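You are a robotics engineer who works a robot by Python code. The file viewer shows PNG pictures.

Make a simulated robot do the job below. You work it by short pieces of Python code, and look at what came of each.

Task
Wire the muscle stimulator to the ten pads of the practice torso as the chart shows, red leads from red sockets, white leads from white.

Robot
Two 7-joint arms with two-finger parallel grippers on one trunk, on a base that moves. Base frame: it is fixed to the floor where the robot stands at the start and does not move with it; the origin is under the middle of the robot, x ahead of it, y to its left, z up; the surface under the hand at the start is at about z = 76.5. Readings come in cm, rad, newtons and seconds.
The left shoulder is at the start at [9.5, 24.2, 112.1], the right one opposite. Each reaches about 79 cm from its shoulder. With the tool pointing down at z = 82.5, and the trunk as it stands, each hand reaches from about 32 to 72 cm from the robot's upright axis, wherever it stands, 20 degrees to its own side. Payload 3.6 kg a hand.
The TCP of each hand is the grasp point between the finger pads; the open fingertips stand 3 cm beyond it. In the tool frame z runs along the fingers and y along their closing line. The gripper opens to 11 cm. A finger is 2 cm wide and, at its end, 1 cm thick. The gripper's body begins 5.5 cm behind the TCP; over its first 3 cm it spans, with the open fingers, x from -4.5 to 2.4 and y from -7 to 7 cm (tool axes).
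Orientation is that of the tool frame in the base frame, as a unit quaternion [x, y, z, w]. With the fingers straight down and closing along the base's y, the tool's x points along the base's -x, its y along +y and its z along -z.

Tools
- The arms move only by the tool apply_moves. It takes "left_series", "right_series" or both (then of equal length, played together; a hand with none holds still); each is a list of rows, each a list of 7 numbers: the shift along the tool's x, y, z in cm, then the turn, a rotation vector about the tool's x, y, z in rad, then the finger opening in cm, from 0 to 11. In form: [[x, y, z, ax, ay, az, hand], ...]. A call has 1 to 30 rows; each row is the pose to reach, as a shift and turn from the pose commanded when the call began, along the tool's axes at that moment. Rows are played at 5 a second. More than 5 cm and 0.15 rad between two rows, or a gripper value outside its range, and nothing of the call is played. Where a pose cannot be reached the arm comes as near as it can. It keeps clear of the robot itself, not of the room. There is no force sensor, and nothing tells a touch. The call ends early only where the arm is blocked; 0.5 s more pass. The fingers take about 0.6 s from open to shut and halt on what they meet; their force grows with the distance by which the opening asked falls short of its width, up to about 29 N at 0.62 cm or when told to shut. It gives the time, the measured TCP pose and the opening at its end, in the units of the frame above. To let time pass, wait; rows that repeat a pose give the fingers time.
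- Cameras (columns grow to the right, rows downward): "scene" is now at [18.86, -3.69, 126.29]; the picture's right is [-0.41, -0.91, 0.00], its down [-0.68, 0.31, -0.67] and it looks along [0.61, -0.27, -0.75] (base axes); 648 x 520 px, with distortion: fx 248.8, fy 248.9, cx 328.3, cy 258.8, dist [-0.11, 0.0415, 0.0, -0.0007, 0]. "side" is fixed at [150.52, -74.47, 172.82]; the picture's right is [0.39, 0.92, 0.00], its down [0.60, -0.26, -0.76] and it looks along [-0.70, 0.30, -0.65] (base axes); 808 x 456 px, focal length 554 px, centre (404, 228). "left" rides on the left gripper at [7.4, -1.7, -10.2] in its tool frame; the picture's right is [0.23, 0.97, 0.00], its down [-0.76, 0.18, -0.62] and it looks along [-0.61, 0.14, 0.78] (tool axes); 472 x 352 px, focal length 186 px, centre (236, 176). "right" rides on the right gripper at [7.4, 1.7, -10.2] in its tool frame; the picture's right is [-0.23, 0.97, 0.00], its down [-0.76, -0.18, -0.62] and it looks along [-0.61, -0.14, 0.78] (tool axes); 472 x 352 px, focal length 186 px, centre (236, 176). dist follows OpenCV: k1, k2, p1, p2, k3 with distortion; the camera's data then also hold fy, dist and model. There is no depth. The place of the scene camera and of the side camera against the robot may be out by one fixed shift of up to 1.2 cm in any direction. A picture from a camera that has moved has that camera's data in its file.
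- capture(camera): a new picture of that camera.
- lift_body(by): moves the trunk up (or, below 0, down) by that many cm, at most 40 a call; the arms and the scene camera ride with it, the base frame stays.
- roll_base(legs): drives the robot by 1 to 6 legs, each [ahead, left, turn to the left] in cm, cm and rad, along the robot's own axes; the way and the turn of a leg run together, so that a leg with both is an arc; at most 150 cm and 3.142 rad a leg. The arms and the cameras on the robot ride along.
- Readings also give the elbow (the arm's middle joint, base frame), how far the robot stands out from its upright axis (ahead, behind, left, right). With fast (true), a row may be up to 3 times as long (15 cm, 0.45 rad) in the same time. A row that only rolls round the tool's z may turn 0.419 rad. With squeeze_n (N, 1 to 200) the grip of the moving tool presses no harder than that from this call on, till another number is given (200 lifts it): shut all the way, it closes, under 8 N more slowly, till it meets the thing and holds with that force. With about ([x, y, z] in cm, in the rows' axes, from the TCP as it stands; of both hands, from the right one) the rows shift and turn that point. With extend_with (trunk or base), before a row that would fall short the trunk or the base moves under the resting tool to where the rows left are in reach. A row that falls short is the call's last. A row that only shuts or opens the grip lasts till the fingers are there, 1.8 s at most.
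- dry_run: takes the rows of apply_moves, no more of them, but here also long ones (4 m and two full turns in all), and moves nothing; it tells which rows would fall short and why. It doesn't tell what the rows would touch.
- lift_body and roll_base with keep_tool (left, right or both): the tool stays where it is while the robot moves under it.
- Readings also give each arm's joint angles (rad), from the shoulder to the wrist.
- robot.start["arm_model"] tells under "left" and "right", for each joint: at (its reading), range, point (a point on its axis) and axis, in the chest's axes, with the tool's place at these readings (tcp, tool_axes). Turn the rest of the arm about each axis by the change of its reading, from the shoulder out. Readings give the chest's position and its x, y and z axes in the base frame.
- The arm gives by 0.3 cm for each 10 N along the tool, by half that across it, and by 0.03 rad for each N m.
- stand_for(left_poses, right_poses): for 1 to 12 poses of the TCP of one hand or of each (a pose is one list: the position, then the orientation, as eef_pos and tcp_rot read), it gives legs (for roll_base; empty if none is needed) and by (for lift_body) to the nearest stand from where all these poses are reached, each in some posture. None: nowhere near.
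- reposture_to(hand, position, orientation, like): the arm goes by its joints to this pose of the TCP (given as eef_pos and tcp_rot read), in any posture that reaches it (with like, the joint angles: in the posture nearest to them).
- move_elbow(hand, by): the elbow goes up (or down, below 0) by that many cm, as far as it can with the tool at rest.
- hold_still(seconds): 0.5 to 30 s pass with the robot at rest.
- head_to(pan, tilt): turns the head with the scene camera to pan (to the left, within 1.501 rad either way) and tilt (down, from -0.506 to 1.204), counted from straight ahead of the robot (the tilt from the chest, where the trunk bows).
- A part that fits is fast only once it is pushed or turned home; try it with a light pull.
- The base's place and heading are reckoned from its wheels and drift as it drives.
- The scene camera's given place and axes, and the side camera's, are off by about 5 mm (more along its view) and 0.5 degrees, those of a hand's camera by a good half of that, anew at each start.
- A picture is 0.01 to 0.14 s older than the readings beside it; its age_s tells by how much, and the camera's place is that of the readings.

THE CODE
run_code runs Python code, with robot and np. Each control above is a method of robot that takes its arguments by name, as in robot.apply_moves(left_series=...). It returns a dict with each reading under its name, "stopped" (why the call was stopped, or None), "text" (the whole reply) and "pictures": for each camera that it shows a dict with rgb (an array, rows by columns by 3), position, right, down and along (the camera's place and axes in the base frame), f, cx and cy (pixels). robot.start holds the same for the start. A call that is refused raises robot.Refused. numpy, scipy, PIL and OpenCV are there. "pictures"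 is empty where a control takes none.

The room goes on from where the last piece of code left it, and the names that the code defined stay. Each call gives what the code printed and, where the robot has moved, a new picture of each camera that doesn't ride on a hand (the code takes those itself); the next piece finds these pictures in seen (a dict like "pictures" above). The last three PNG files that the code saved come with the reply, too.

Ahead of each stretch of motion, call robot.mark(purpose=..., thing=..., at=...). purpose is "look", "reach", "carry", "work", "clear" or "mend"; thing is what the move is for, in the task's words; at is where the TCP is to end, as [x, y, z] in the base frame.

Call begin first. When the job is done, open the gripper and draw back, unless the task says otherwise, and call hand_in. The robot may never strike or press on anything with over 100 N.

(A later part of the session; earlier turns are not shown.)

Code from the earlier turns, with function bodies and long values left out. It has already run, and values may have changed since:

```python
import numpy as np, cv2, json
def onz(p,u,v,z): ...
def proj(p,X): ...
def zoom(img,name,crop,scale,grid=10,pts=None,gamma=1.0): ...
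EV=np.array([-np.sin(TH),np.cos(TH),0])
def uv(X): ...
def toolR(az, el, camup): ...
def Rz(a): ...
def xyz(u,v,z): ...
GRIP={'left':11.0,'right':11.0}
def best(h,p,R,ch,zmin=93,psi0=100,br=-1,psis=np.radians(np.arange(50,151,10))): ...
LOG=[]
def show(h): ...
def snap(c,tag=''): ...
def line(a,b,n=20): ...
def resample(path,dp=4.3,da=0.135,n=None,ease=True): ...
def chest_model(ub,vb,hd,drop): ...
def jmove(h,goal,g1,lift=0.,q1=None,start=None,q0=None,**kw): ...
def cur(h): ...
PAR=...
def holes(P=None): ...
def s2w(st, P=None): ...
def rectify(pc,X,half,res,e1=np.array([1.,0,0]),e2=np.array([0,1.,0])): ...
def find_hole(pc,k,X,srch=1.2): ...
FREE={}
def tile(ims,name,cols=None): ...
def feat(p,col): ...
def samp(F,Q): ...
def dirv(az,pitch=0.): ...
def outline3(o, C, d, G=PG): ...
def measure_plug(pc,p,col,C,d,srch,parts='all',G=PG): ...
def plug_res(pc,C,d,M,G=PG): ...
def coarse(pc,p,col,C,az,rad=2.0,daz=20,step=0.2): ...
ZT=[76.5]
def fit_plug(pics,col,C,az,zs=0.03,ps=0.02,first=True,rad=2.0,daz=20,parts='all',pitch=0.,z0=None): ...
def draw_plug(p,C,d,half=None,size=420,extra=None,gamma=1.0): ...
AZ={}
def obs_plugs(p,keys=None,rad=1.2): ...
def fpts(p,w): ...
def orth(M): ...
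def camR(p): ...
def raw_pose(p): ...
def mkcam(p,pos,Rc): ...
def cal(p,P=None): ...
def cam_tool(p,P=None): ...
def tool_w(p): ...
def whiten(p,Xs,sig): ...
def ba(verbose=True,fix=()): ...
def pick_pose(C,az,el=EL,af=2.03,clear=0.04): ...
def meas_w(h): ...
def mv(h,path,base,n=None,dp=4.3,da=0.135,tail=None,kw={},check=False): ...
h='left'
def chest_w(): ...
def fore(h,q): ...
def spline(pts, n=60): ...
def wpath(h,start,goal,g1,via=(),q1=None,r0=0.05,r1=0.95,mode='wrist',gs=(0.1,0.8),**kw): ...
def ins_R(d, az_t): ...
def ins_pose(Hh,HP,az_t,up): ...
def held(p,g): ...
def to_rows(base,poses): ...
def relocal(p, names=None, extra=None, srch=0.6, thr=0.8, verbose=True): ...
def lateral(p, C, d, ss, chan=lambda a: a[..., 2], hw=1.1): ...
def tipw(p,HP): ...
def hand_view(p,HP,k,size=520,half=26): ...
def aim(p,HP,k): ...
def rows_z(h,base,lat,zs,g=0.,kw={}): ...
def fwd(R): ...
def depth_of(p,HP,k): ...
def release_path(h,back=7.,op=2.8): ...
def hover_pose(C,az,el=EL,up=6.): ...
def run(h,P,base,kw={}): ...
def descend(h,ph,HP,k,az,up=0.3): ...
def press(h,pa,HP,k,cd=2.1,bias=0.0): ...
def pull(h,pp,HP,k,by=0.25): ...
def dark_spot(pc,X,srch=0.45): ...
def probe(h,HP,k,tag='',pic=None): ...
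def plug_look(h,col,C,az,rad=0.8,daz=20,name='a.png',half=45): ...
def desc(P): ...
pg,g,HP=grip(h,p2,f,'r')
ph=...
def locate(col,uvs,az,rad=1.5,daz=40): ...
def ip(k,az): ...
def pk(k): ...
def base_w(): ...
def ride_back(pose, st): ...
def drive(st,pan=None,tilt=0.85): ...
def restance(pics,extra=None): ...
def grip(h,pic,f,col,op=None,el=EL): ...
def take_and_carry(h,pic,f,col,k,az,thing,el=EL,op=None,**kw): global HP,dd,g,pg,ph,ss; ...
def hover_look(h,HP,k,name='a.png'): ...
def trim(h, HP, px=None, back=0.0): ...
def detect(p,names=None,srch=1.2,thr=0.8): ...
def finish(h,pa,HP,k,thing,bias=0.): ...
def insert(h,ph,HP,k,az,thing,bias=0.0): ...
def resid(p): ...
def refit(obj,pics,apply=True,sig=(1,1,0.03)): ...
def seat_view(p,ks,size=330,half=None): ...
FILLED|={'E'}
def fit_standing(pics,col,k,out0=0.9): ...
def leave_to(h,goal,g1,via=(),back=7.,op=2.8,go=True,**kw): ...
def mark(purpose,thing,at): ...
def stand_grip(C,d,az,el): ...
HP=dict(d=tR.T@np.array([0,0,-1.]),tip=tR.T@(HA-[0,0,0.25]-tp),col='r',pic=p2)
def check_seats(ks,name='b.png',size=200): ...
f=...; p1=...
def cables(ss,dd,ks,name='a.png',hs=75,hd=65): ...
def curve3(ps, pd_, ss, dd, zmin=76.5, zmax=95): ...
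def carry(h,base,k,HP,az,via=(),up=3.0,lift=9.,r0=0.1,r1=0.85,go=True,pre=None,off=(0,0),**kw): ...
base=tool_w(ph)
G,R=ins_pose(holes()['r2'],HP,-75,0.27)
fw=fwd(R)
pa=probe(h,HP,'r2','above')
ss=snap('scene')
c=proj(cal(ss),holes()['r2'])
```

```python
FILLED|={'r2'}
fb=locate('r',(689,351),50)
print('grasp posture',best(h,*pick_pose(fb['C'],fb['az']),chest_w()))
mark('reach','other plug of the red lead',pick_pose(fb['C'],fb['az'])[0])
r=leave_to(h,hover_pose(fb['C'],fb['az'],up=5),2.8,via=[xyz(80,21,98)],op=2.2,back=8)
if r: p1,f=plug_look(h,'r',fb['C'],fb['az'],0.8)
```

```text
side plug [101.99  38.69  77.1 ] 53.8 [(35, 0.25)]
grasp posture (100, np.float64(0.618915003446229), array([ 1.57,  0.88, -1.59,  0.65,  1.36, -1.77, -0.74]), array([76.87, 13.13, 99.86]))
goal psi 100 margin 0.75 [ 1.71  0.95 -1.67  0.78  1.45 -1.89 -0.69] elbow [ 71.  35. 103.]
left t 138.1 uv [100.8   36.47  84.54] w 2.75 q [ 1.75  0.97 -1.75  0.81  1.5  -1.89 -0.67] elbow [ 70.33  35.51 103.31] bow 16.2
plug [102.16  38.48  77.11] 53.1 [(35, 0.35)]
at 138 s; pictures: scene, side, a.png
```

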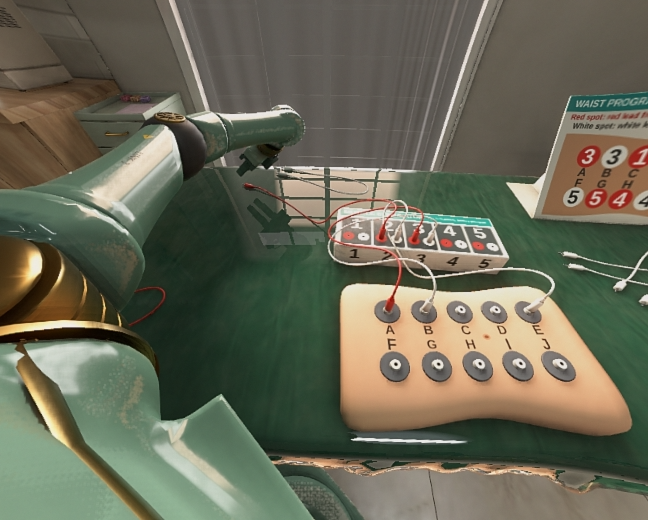

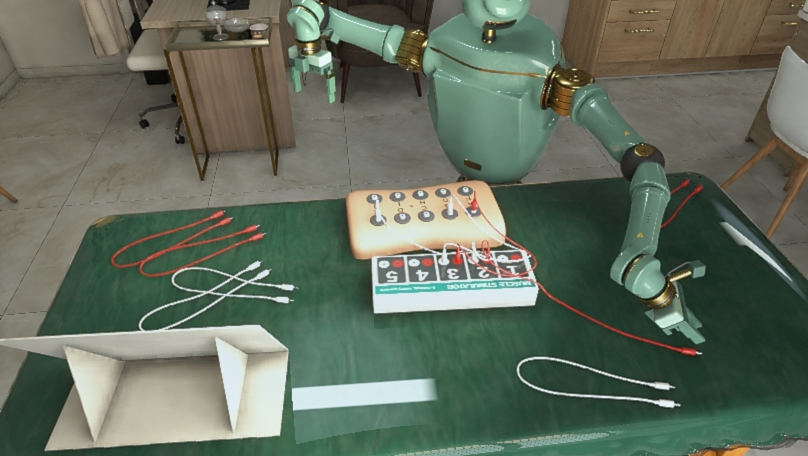

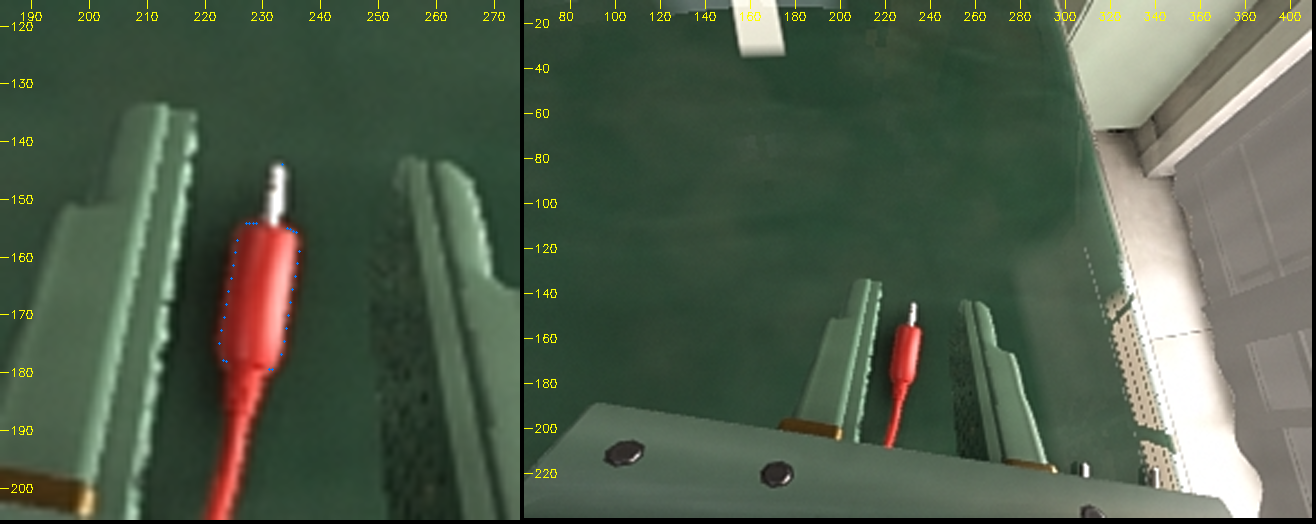

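```python
take_and_carry(h,p1,f,'r','J',-50,'red lead to pad J',via=[xyz(80,14,103),xyz(56,-11,102)],up=2.5,r1=0.78)
```

```text
w 1.02 tool-cmd [ 0.08 -0.04 -0.04] C [-0.18  0.04  2.96] d [0.669, 0.03, 0.742] tip [1.62 0.12 4.96] [(23, 0.26)] moved [ 0.12  0.   -0.01]
goal psi 100 margin 0.35 [ 1.96 -0.05 -1.7   1.8   1.5  -1.84  2.33] elbow [ 60.   7. 109.]
left t 145.3 uv [ 46.1  -21.24  90.39] w 1.02 q [ 2.02 -0.06 -1.76  1.81  1.51 -1.77  2.35] elbow [ 59.56   6.65 110.57] bow 16.1
relocal left 3 fix [-0.06, -0.04, -0.053, -0.0, 0.001, 0.0] rms 0.12
hole-tip: ahead 0.21 left 0.09 down 2.27 axis tilt deg [-0.   0.3]
side offs [-0.11 -0.18 -0.14 -0.04 -0.01] widths [1.25 1.13 1.08 1.21 1.19]
at 145 s; pictures: scene, side, a.png
```

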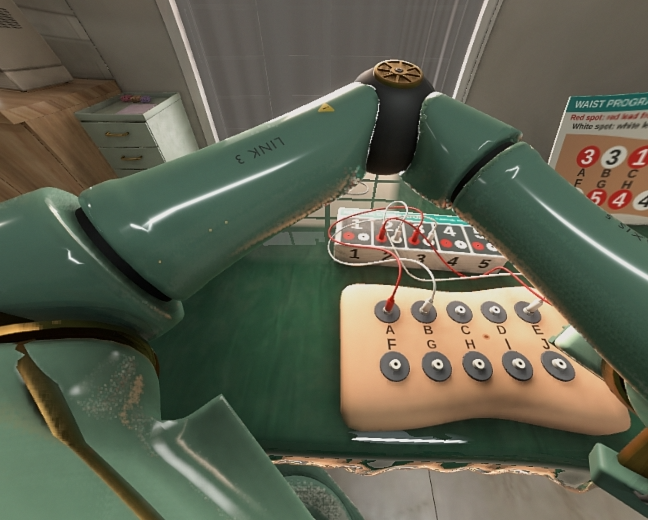

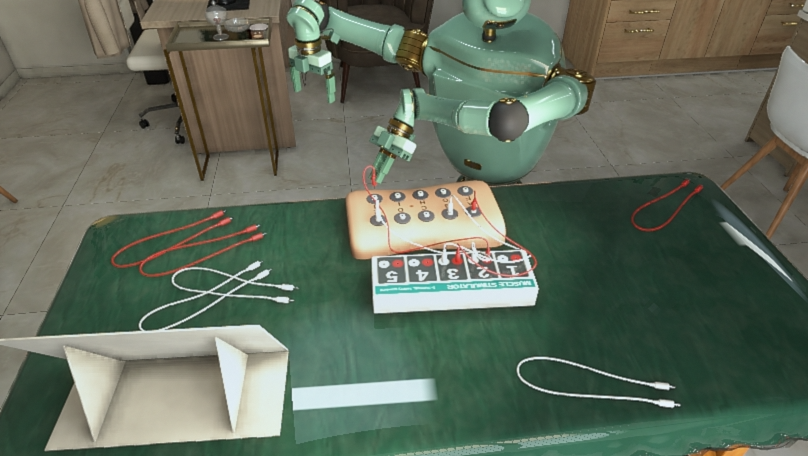

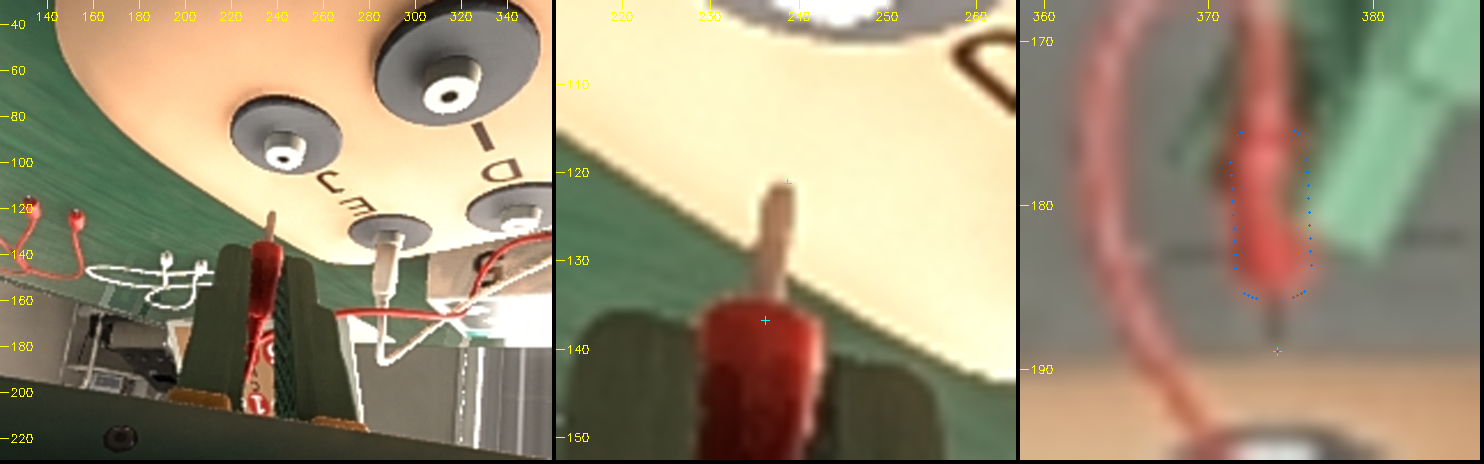

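```python
trim(h,HP,(238.1,121.0))
res_=insert(h,ph,HP,'J',-50,'red plug into pad J')
```

```text
trim [ 0.   -0.04  0.  ]
above  t 146.6 depth -0.32 cmd-depth -0.30 ahead -0.11 left -0.06 tilt -0.03 -0.22 ['I', 'J'] [ 0.19 -0.06]
press  t 148.2 depth 1.47 cmd-depth 2.07 ahead -0.05 left 0.03 tilt 0.84 -0.11 ['I'] 
pull   t 148.8 depth 1.43 cmd-depth 1.25 ahead 0.02 left 0.05 tilt 0.02 -0.18 ['I']
at 149 s; pictures: scene, side, a.png
```

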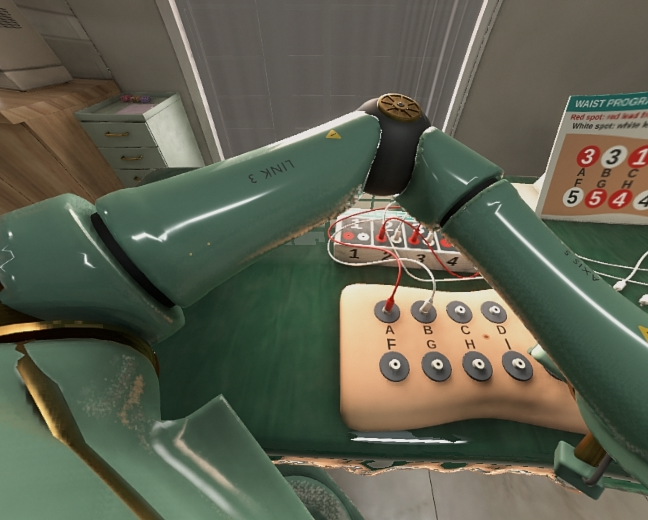

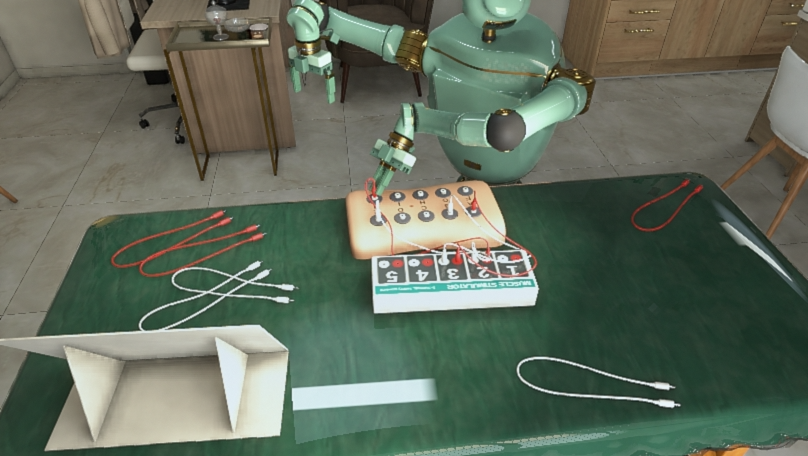

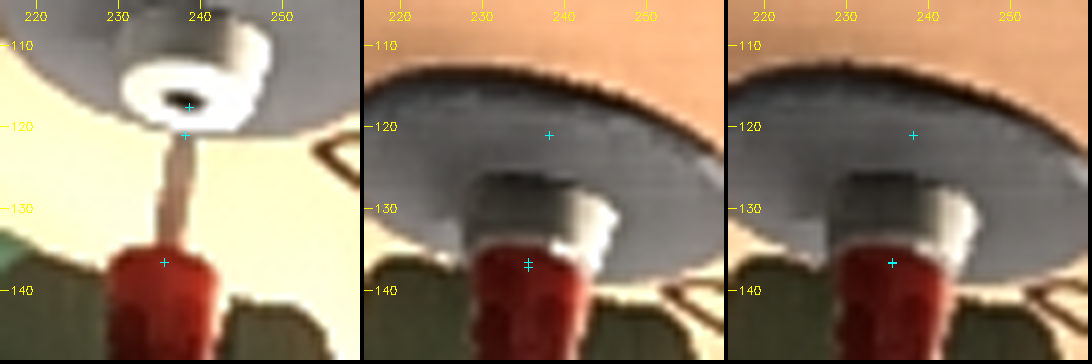

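```python
FILLED|={'J'}
def corner_pose(X,az_t,el):
    R=toolR(az_t-15.8,el,True);return X-R@np.array([-1,0,3.]),R
g0=corner_pose(xyz(108.7,22.8,ZT[0]),8,38);print(best(h,*g0,chest_w()))
mark('reach','cord of the far white lead, to draw it nearer',g0[0])
r=leave_to(h,(g0[0]+[0,0,4.5],g0[1]),1.0,via=[xyz(52,-4,101),xyz(80,18,99)],op=2.8,back=8)
if r:
    show(h);p1=snap(h,'rake')
    fa=fit_plug([p1],'w',FREE['WL3a'],AZ['WL3a'],rad=0.8);print(uv(fa['C']),fa['az'],fa['rms'])
    an=[corner_pose(xyz(108.7,22.8+s,ZT[0]),8,38) for s in(-1.5,0,1.5)]
    tile([zoom(p1['rgb'],None,(90,60,380,230),3.5,20,pts=proj(cal(p1),np.array([xyz(108.7,22.8+s,ZT[0]) for s in(-3,-1.5,0,1.5,3)])))],'a.png')
```

```text
(100, np.float64(0.9666274728181239), array([ 1.55,  0.98, -1.6 ,  1.01,  0.87, -0.97, -1.48]), array([ 77.33,  16.2 , 100.03]))
goal psi 100 margin 0.89 [ 1.69  1.03 -1.68  1.09  0.97 -1.05 -1.5 ] elbow [ 70.  38. 103.]
left t 154.5 uv [106.69  22.44  83.62] w 0.98 q [ 1.69  1.03 -1.68  1.08  0.98 -1.04 -1.51] elbow [ 69.79  37.47 102.83] bow 16.1
[109.31  28.86  77.1 ] 57.30176971713643 [(35, 0.34)]
at 155 s; pictures: scene, side, a.png
```

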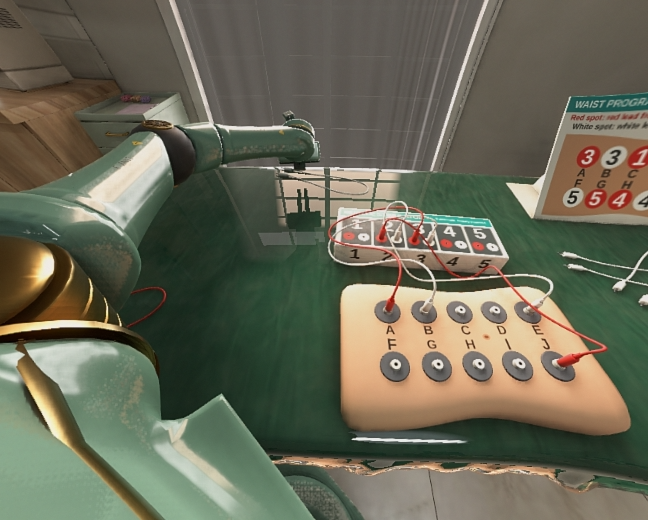

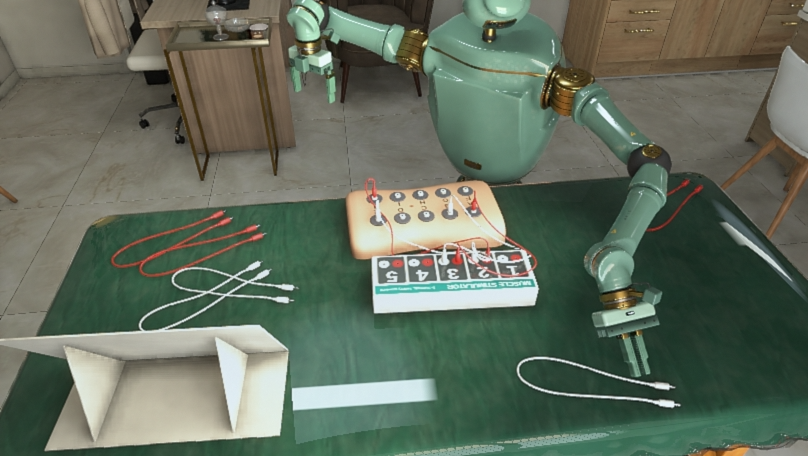

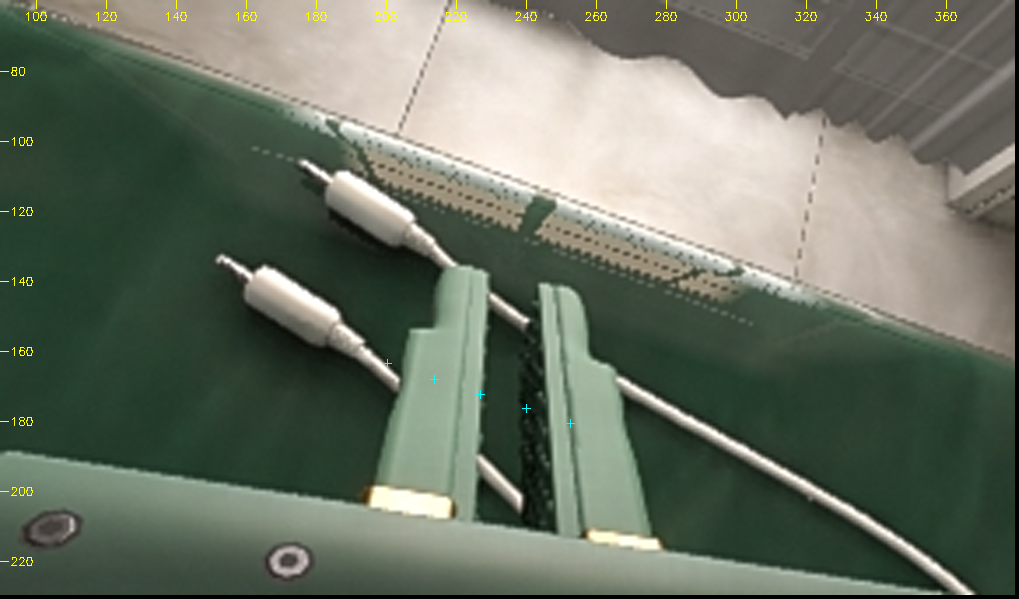

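```python
base=tool_w(p1);X0=xyz(109.2,22.6,ZT[0]+0.0);X1=xyz(96.5,25.0,ZT[0]+0.0);pa_,R=corner_pose(X0,8,38);pb_,_=corner_pose(X1,8,38)
mark('work','cord of the far white lead, to draw it nearer',pb_)
P=[(pa_+[0,0,2.2],R,0.9),(pa_+[0,0,0.6],R,0.9),(pa_,R,0.9)]+resample(line((pa_,R,0.9),(pb_,R,0.9)),dp=2.2)
f1=fwd(R);P+=[(pb_+0.8*f1+[0,0,1.5],R,1.2),(pb_+2.5*f1+[0,0,4.5],R,2.0),(pb_+4*f1+[0,0,6.5],R,2.8)]
run(h,P,base);p2=snap(h,'raked');dd=snap('side')
tile([zoom(p2['rgb'],None,(60,20,400,230),2.4,20),zoom(dd['rgb'],None,(510,320,700,420),3.4,20)],'a.png')
```

```text
at 158 s; pictures: scene, side, a.png
```

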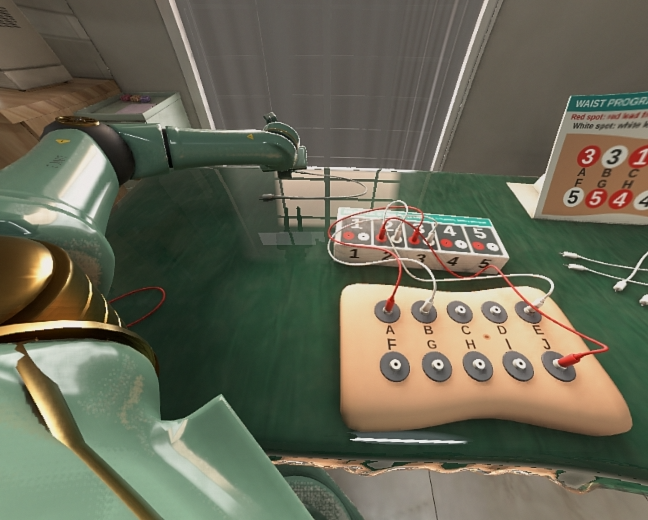

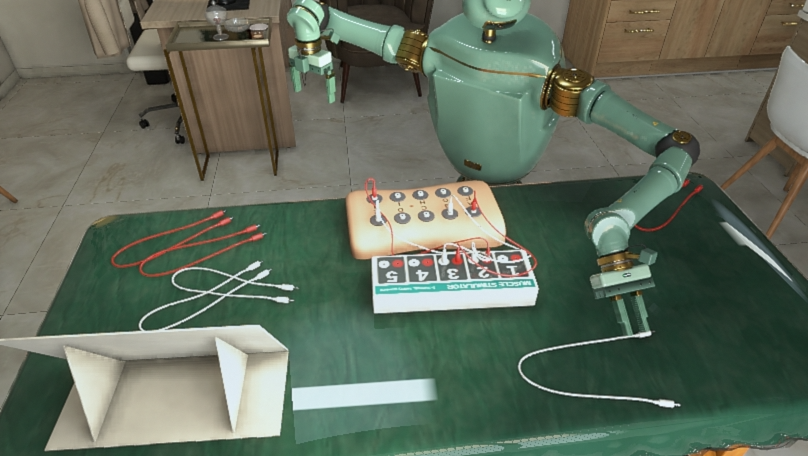

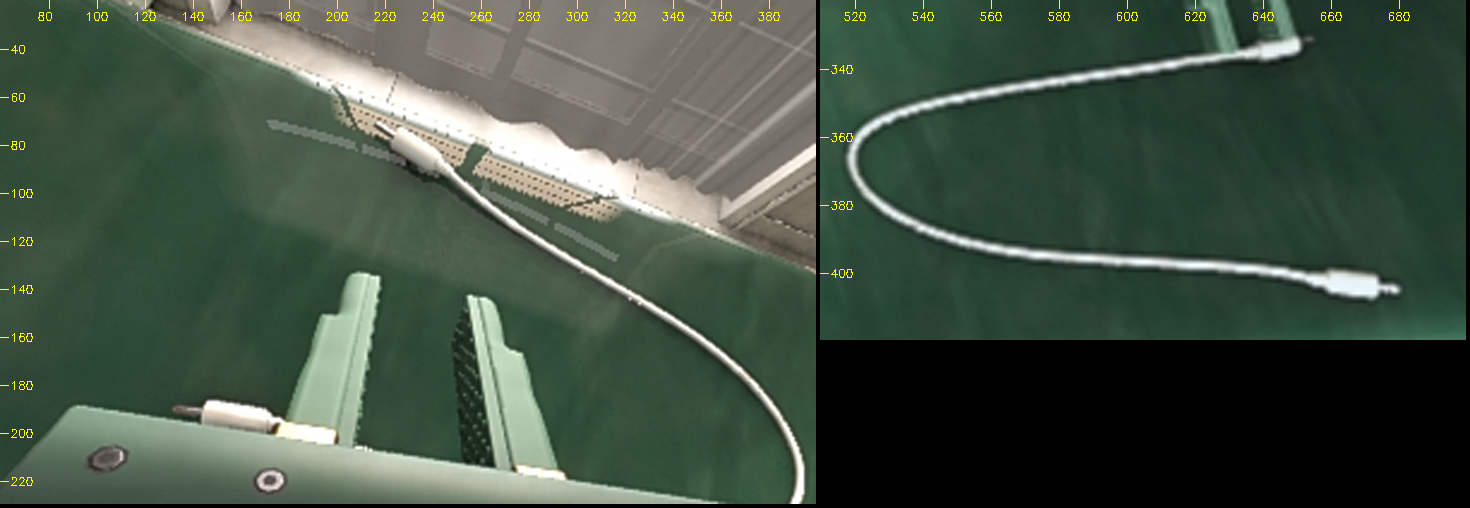

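```python
cd=cal(dd)
print('stim corners',[uv(onz(cd,*q,82.3)).round(1).tolist() for q in[(525,250),(537.5,288),(374.5,294),(372,256)]])
print('strand',[uv(onz(cd,*q,76.7))[:2].round(1).tolist() for q in[(636,335.3),(610,338.8),(590,341.6),(570,344.3),(550,347.8),(530,353),(519,366),(540,387),(600,396.5)]])
fa=fit_plug([dd],'w',onz(cd,645,334,77.1),88,rad=1);print(uv(fa['C']),fa['az']+15.8,best(h,*pick_pose(fa['C'],fa['az']),chest_w()))
for X,az in[((101,16),-15),((88,22.5),-15)]: print(best(h,*corner_pose(xyz(*X,76.5),az,42),chest_w()))
```

```text
stim corners [[72.5, 11.4, 82.3], [85.0, 10.5, 82.3], [82.3, -25.7, 82.3], [70.0, -25.2, 82.3]]
strand [[96.3, 29.9], [96.5, 23.9], [96.7, 19.3], [96.9, 14.8], [97.2, 10.3], [98.0, 5.6], [100.9, 2.4], [106.3, 5.1], [109.8, 16.1]]
[96.47 31.62 77.1 ] 100.04763754021543 None
(100, np.float64(0.9372354443723561), array([ 1.57,  1.15, -1.63,  1.43,  0.9 , -0.87, -1.68]), array([ 77.59,  21.19, 101.37]))
(100, np.float64(0.4564167539539148), array([ 0.58,  1.48, -0.72,  2.06,  0.69, -1.12, -1.38]), array([ 74.39,  32.69, 101.98]))
at 158 s; pictures: none, as the robot has not moved
```

```python
base=tool_w(p2);pa_,R=corner_pose(xyz(98.9,16.6,ZT[0]),-15,42);pb_,_=corner_pose(xyz(86.5,22.5,ZT[0]),-15,42)
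mark('work','cord of the far white lead, to draw it nearer',pb_)
P=resample(line((*base,2.8),(pa_+[0,0,2.2],R,0.9)),ease=False)+[(pa_+[0,0,0.6],R,0.9),(pa_,R,0.9)]+resample(line((pa_,R,0.9),(pb_,R,0.9)),dp=2.2)
f1=fwd(R);P+=[(pb_+0.8*f1+[0,0,1.5],R,1.2),(pb_+1.5*f1+[0,0,4]+2*EV,toolR(-24,42,True),2.0),(pb_+2*f1+[0,0,6]+4*EV,toolR(-17,42,True),2.8)]
run(h,P,base);p2=snap(h,'raked');dd=snap('side')
tile([zoom(p2['rgb'],None,(60,20,400,230),2.0,20),zoom(dd['rgb'],None,(510,280,700,420),3.4,20)],'a.png')
```

```text
at 161 s; pictures: scene, side, a.png
```

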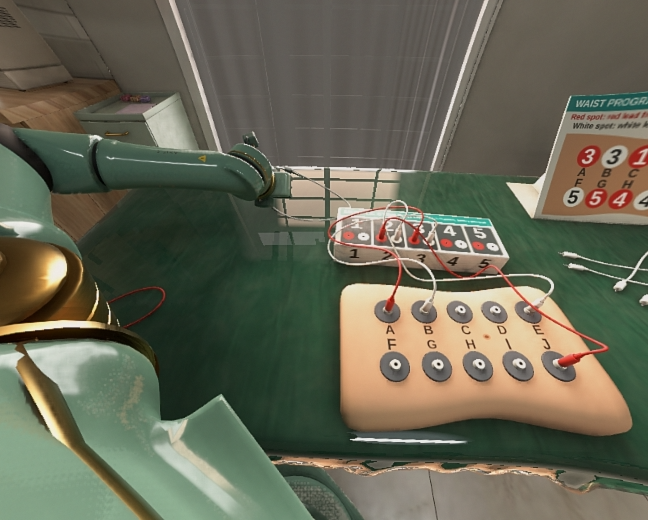

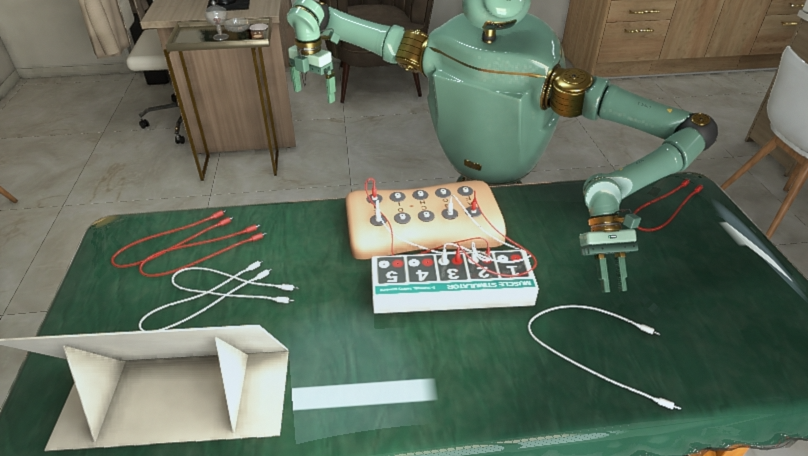

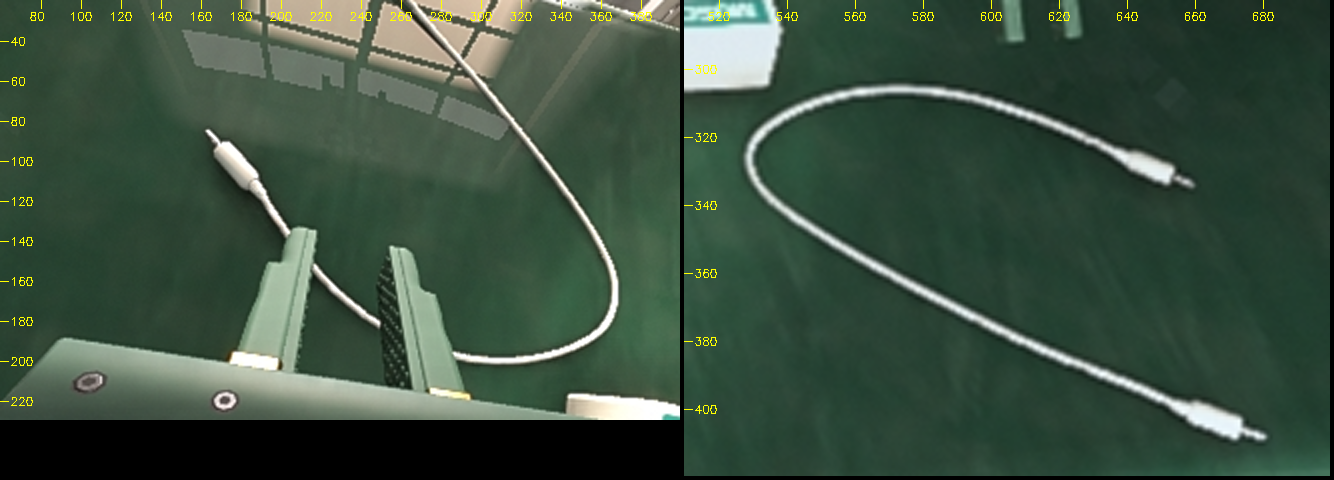

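```python
fa=fit_plug([p2],'w',onz(cal(p2),177,101,77.1),25,rad=1.0,daz=30);print(uv(fa['C']),fa['az']+15.8,fa['rms'],best(h,*pick_pose(fa['C'],fa['az']),chest_w()))
def reach_to(h,base,goal,g1,via=(),**kw):
    path=wpath(h,(*base[:2],GRIP[h]),goal,g1,via=via,**kw);P=resample(path);desc(P)
    t=robot.dry_run(**{h+'_series':to_rows(base,resample(path,n=min(30,len(P)),ease=False))})['text']
    if 'every row' not in t: print('DRY',t);return None
    return run(h,P,base)
mark('reach','white lead',pick_pose(fa['C'],fa['az'])[0])
r=reach_to(h,tool_w(p2),hover_pose(fa['C'],fa['az'],up=3.5),2.8,mode='slerp')
if r:
    p1,f=plug_look(h,'w',fa['C'],fa['az'],0.6);ss=snap('scene');dd=snap('side');relocal(ss,verbose=False);cables(ss,dd,['C','D'],'b.png',hs=100,hd=65)
```

```text
[95.24 32.59 77.1 ] 47.79225285543017 [(34, 0.41)] (100, np.float64(0.9455537662179203), array([ 1.56,  1.19, -1.62,  1.51,  1.31, -1.91, -0.5 ]), array([ 77.47,  22.55, 101.53]))
goal psi 100 margin 0.85 [ 1.71  1.22 -1.72  1.56  1.39 -1.97 -0.5 ] elbow [ 68.  43. 104.]
left t 163.3 uv [93.82 31.04 82.8 ] w 2.76 q [ 1.68  1.23 -1.68  1.55  1.38 -1.98 -0.51] elbow [ 67.79  43.49 103.44] bow 16.2
plug [95.44 32.7  77.11] 32.8 [(35, 0.46)]
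at 163 s; pictures: scene, side, a.png, b.png
```

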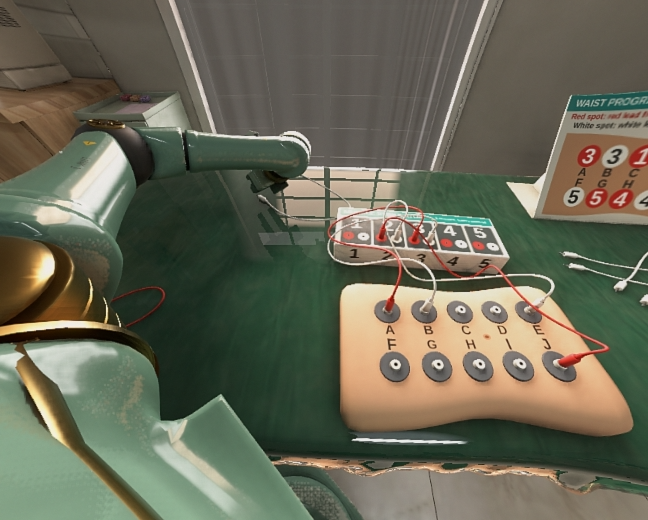

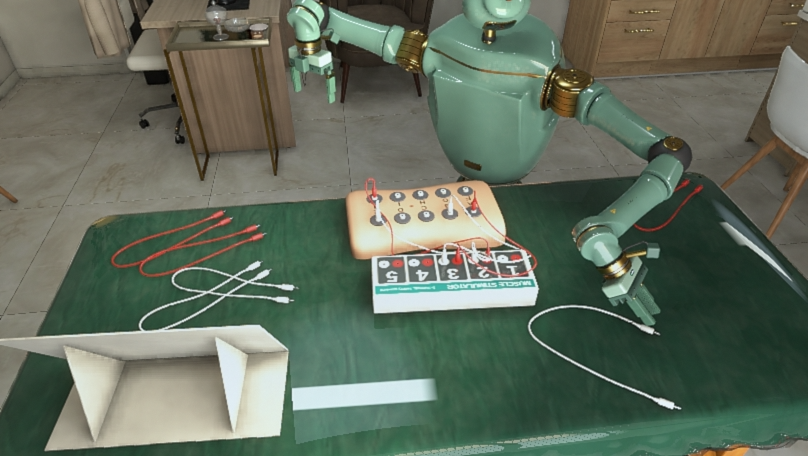

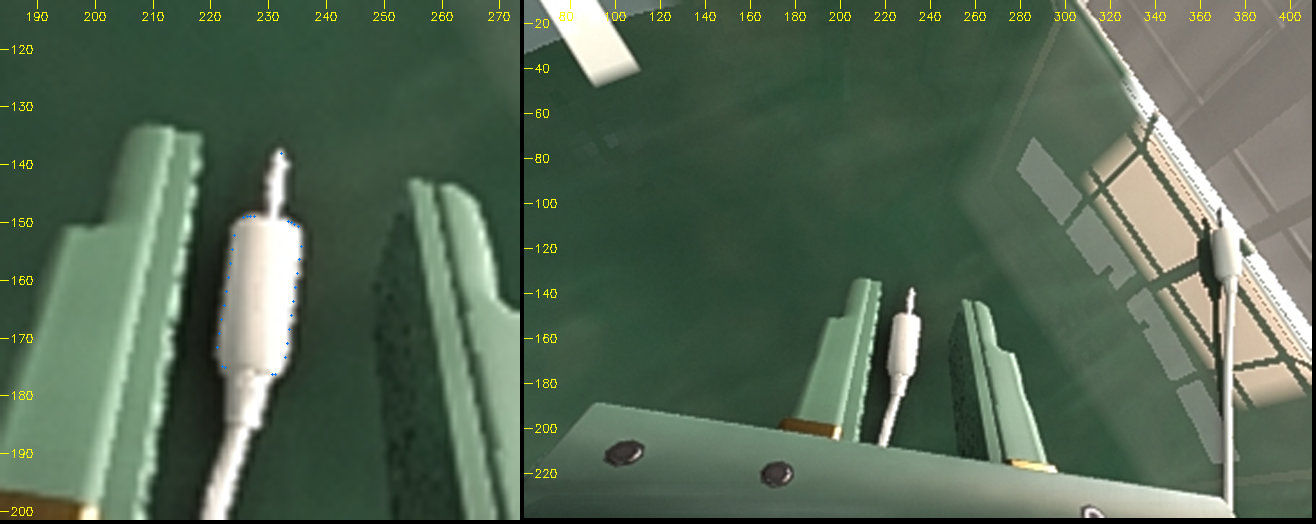

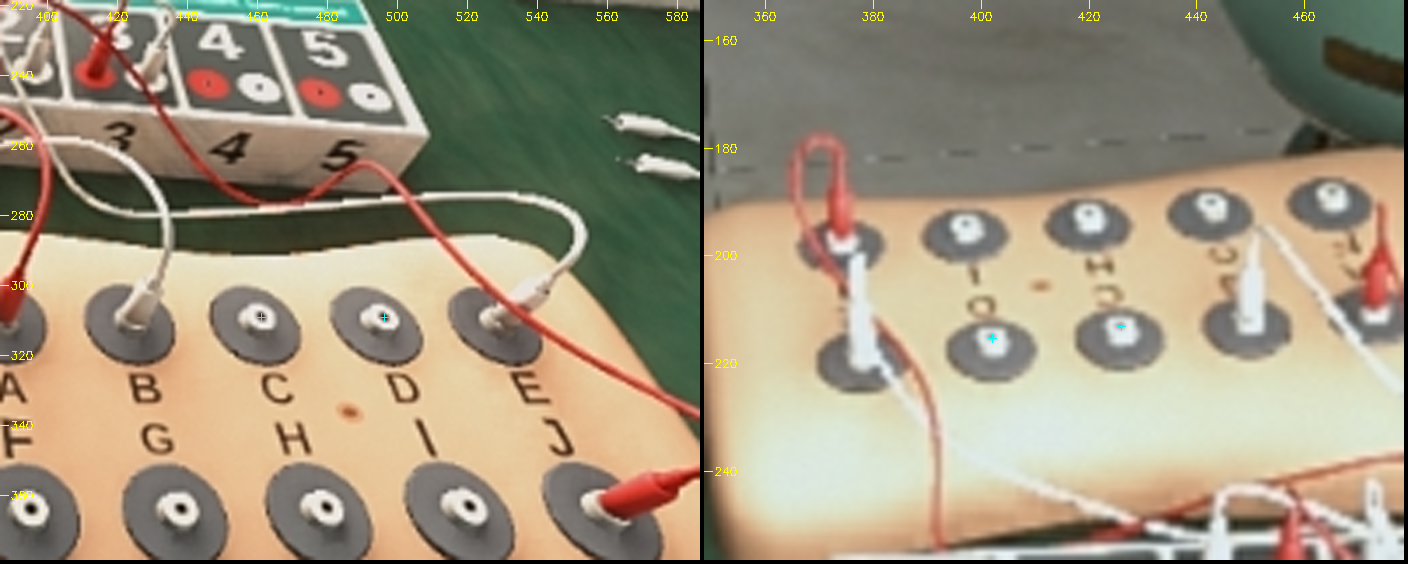

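```python
take_and_carry(h,p1,f,'w','D',-45,'white lead to pad D',via=[xyz(70,22,106),xyz(58,-4,104)],up=2.5,r1=0.75)
```

```text
w 1.01 tool-cmd [-0.11 -0.08 -0.04] C [-0.22  0.02  2.94] d [0.668, 0.031, 0.744] tip [1.58 0.11 4.94] [(26, 0.4)] moved [-0.07 -0.1  -0.01]
goal psi 100 margin 0.5 [ 1.98  0.26 -1.73  2.02  1.48 -1.83  2.33] elbow [ 67.  14. 109.]
DRY left hand would fall short: row 15, 16, 17, 18 (row 15: joint 4 at its end (1 is at the shoulder); short by 1.3 cm and 0.052 rad; another posture of the arm reaches the last pose; with extend_with the robot looks for a place from which the rows are in reach)
at 165 s; pictures: scene, side
```

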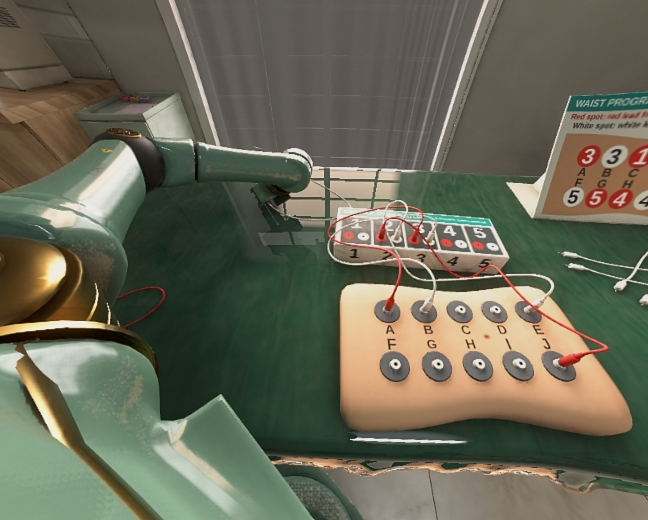

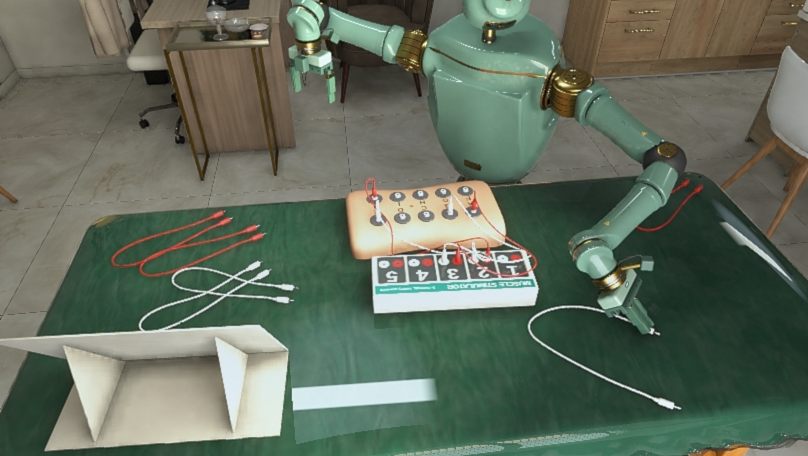

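```python
r=carry(h,tool_w(pg),'D',HP,-45,via=[xyz(78,16,103),xyz(62,-9,102)],up=2.5,r1=0.78)
if r: ph,dd,ss=hover_look(h,HP,'D')
```

```text
goal psi 100 margin 0.5 [ 1.98  0.26 -1.73  2.02  1.48 -1.83  2.33] elbow [ 67.  14. 109.]
left t 169.9 uv [ 55.14 -15.45  90.75] w 1.01 q [ 1.9   0.27 -1.65  2.    1.48 -1.92  2.31] elbow [ 66.43  14.08 107.09] bow 16.1
relocal left 4 fix [0.012, -0.005, -0.053, 0.0, 0.0, 0.001] rms 0.14
hole-tip: ahead -0.22 left 0.04 down 2.61 axis tilt deg [-0.2 -0.1]
side offs [-0.08 -0.18 -0.22 -0.11 -0.05] widths [1.16 0.98 0.9  1.1  1.18]
at 170 s; pictures: scene, side, a.png
```

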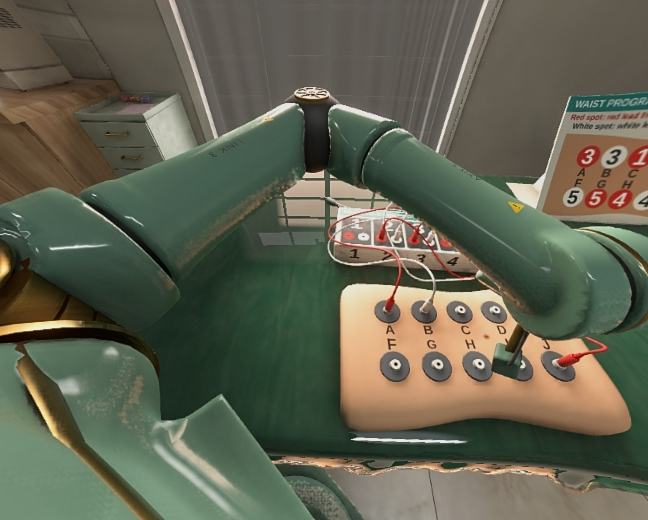

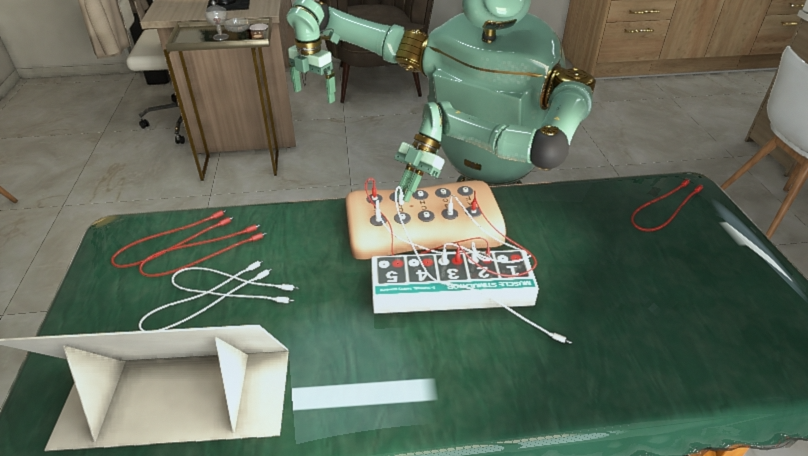

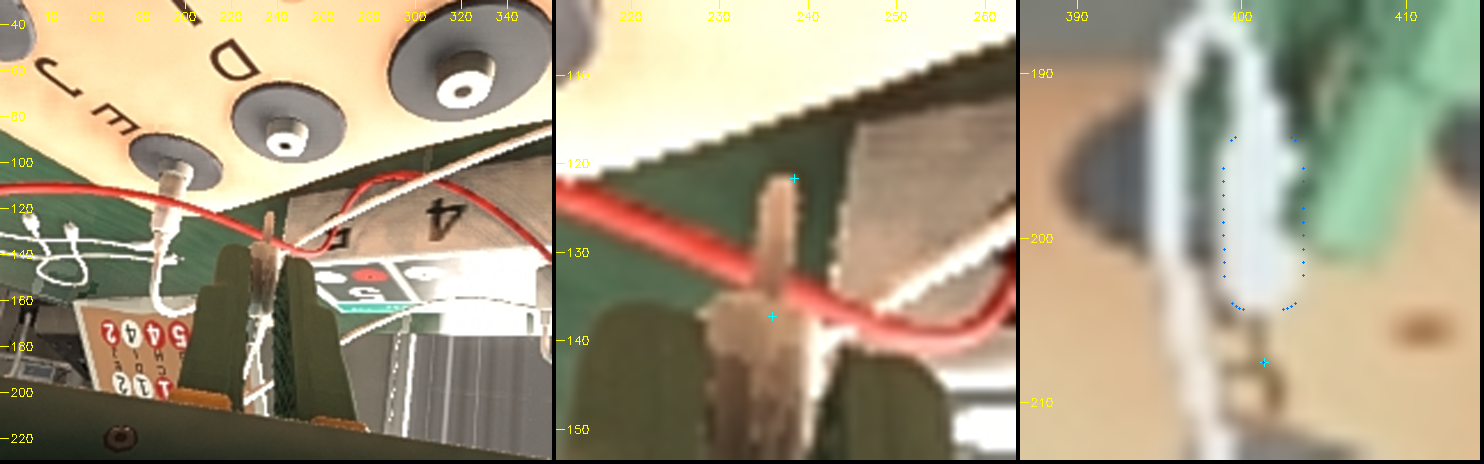

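```python
trim(h,HP,(236.9,121.4))
res_=insert(h,ph,HP,'D',-45,'white plug into pad D')
```

```text
trim [-0.01 -0.13  0.01]
above  t 171.3 depth -0.26 cmd-depth -0.32 ahead -0.08 left -0.10 tilt 0.50 -0.12 ['C', 'D', 'I', 'r5'] [-0.15 -0.22]
press  t 173.0 depth 1.44 cmd-depth 2.08 ahead -0.03 left 0.04 tilt 1.10 -0.19 ['C', 'I', 'r5'] 
pull   t 173.8 depth 1.43 cmd-depth 1.23 ahead -0.00 left 0.04 tilt 0.11 -0.14 ['C', 'I', 'r5']
at 174 s; pictures: scene, side, a.png
```

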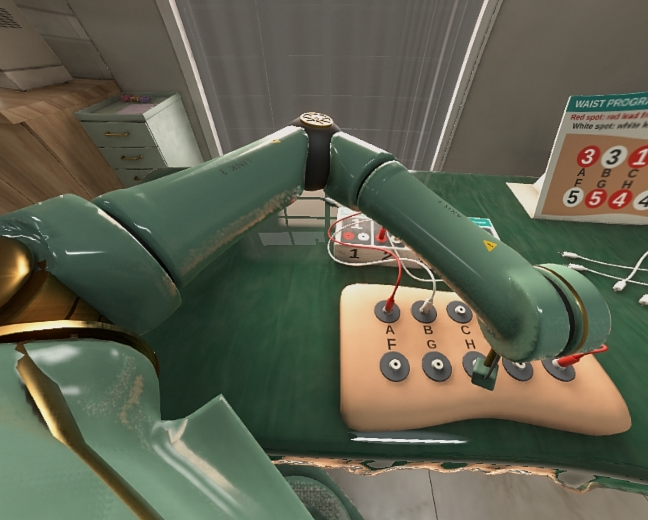

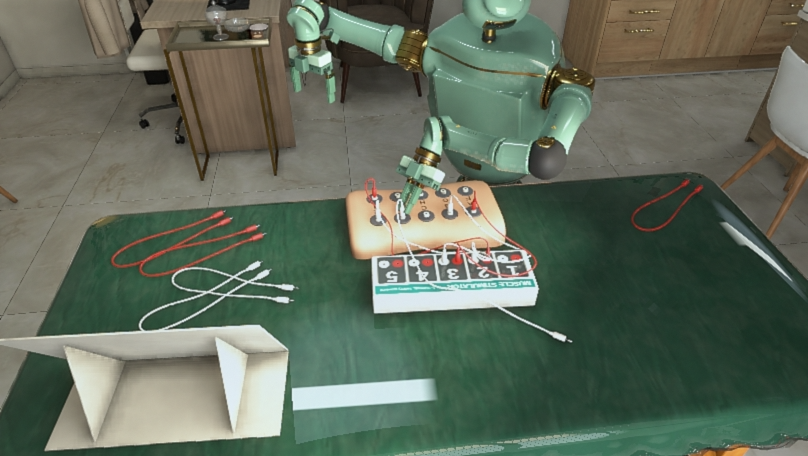

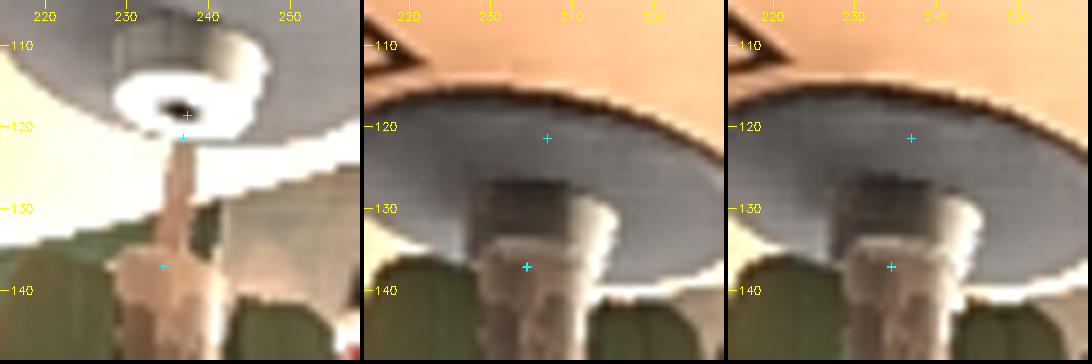

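```python
FILLED|={'D'}
fb=locate('w',(559,338),25);dd=LOG[-1];ss=snap('scene')
f2=fit_plug([dd,ss],'w',fb['C'],fb['az'],first=False,zs=0.3,ps=0.3);print(uv(f2['C']),f2['az']+15.8,f2['pitch'],f2['rms'])
def hand_points(w=2.8):
    pts=[]
    for z in np.linspace(-8.5,-5.5,3):
        for y in(-1.6,0,1.6): pts.append((-4.5,y,z))
        for y in np.linspace(-6.5,6.5,7): pts+=[(-2.4,y,z),(2.4,y,z)]
    for z in(-10,-12):
        for y in np.linspace(-6.5,6.5,7): pts+=[(-2.8,y,z),(2.8,y,z)]
    for z in(-14,-17,-20,-23):
        for a in np.linspace(0,2*np.pi,9)[:-1]: pts.append((4.6*np.cos(a),4.6*np.sin(a),z))
    for s in(-1,1):
        for z in(-4,-2,0): pts+=[(-1,s*(w/2+1.4),z),(1,s*(w/2+1.4),z)]
    return np.array(pts,float)
def box_clear(pose):
    X=pose[0]+hand_points()@pose[1].T;x,y,a,z=PAR['stim'][:4];L=(X-[x,y,0])@Rz(a)
    q=np.stack([np.maximum(-2.6-L[:,0],L[:,0]-10.2),np.maximum(-20.0-L[:,1],L[:,1]-16.7),X[:,2]-z],1)
    d=np.linalg.norm(np.maximum(q,0),axis=1)+np.minimum(q.max(1),0);return round(d.min(),1),round(X[:,2].min()-76.5,1)
for el in(42,48,54):
    P_=pick_pose(fb['C'],fb['az'],el);print(el,box_clear(P_),best(h,*P_,chest_w()))
```

```text
side plug [94.76 13.05 77.1 ] 35.9 [(35, 0.28)]
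[94.94 12.88 77.34] 51.29057687777092 -1.1096515410738816 [(35, 0.31), (31, 0.6)]
42 (np.float64(-0.1), np.float64(2.0)) (100, np.float64(0.8137751476738107), array([ 1.67,  0.57, -1.74,  0.95,  1.54, -2.05, -0.37]), array([ 73.48,   3.69, 100.59]))
48 (np.float64(0.7), np.float64(2.3)) (100, np.float64(0.8260395039369599), array([ 1.7 ,  0.6 , -1.74,  0.97,  1.6 , -1.98, -0.43]), array([ 74.13,   4.62, 101.46]))
54 (np.float64(1.3), np.float64(2.5)) (100, np.float64(0.8260470376780191), array([ 1.72,  0.64, -1.74,  0.97,  1.66, -1.91, -0.5 ]), array([ 74.68,   5.51, 102.2 ]))
at 174 s; pictures: none, as the robot has not moved
```

```python
mark('reach','other plug of the white lead',pick_pose(fb['C'],fb['az'],51)[0])
r=leave_to(h,hover_pose(fb['C'],fb['az'],51,up=4),2.6,via=[xyz(62,-6,100),xyz(82,6,101),xyz(92,11,90)],op=2.8,back=8)
if r:
    p1,f=plug_look(h,'w',fb['C'],fb['az'],0.8);print(box_clear(pick_pose(f['C'],f['az'],51)))
    dd=snap('side');tp,tR=tool_w(p1)
    zoom(dd['rgb'],'b.png',(470,240,610,350),5,20,pts=proj(cal(dd),tp+np.array([[x,y,-5.5] for x in(-2.4,2.4) for y in(-6.5,6.5)])@tR.T))
```

```text
goal psi 100 margin 0.81 [ 1.8   0.65 -1.76  1.03  1.71 -2.04 -0.43] elbow [ 71.  26. 104.]
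left off by [-0.43  0.03 -0.12] rot [-0.002, -0.001, 0.006]
left t 179.0 uv [93.79 11.28 83.62] w 2.66 q [ 1.64  0.65 -1.44  1.01  1.56 -2.19 -0.44] elbow [ 70.45  25.69 101.11] bow 16.0
plug [94.91 12.84 77.11] 35.9 [(35, 0.42)]
(np.float64(0.8), np.float64(2.4))
at 179 s; pictures: scene, side, a.png, b.png
```

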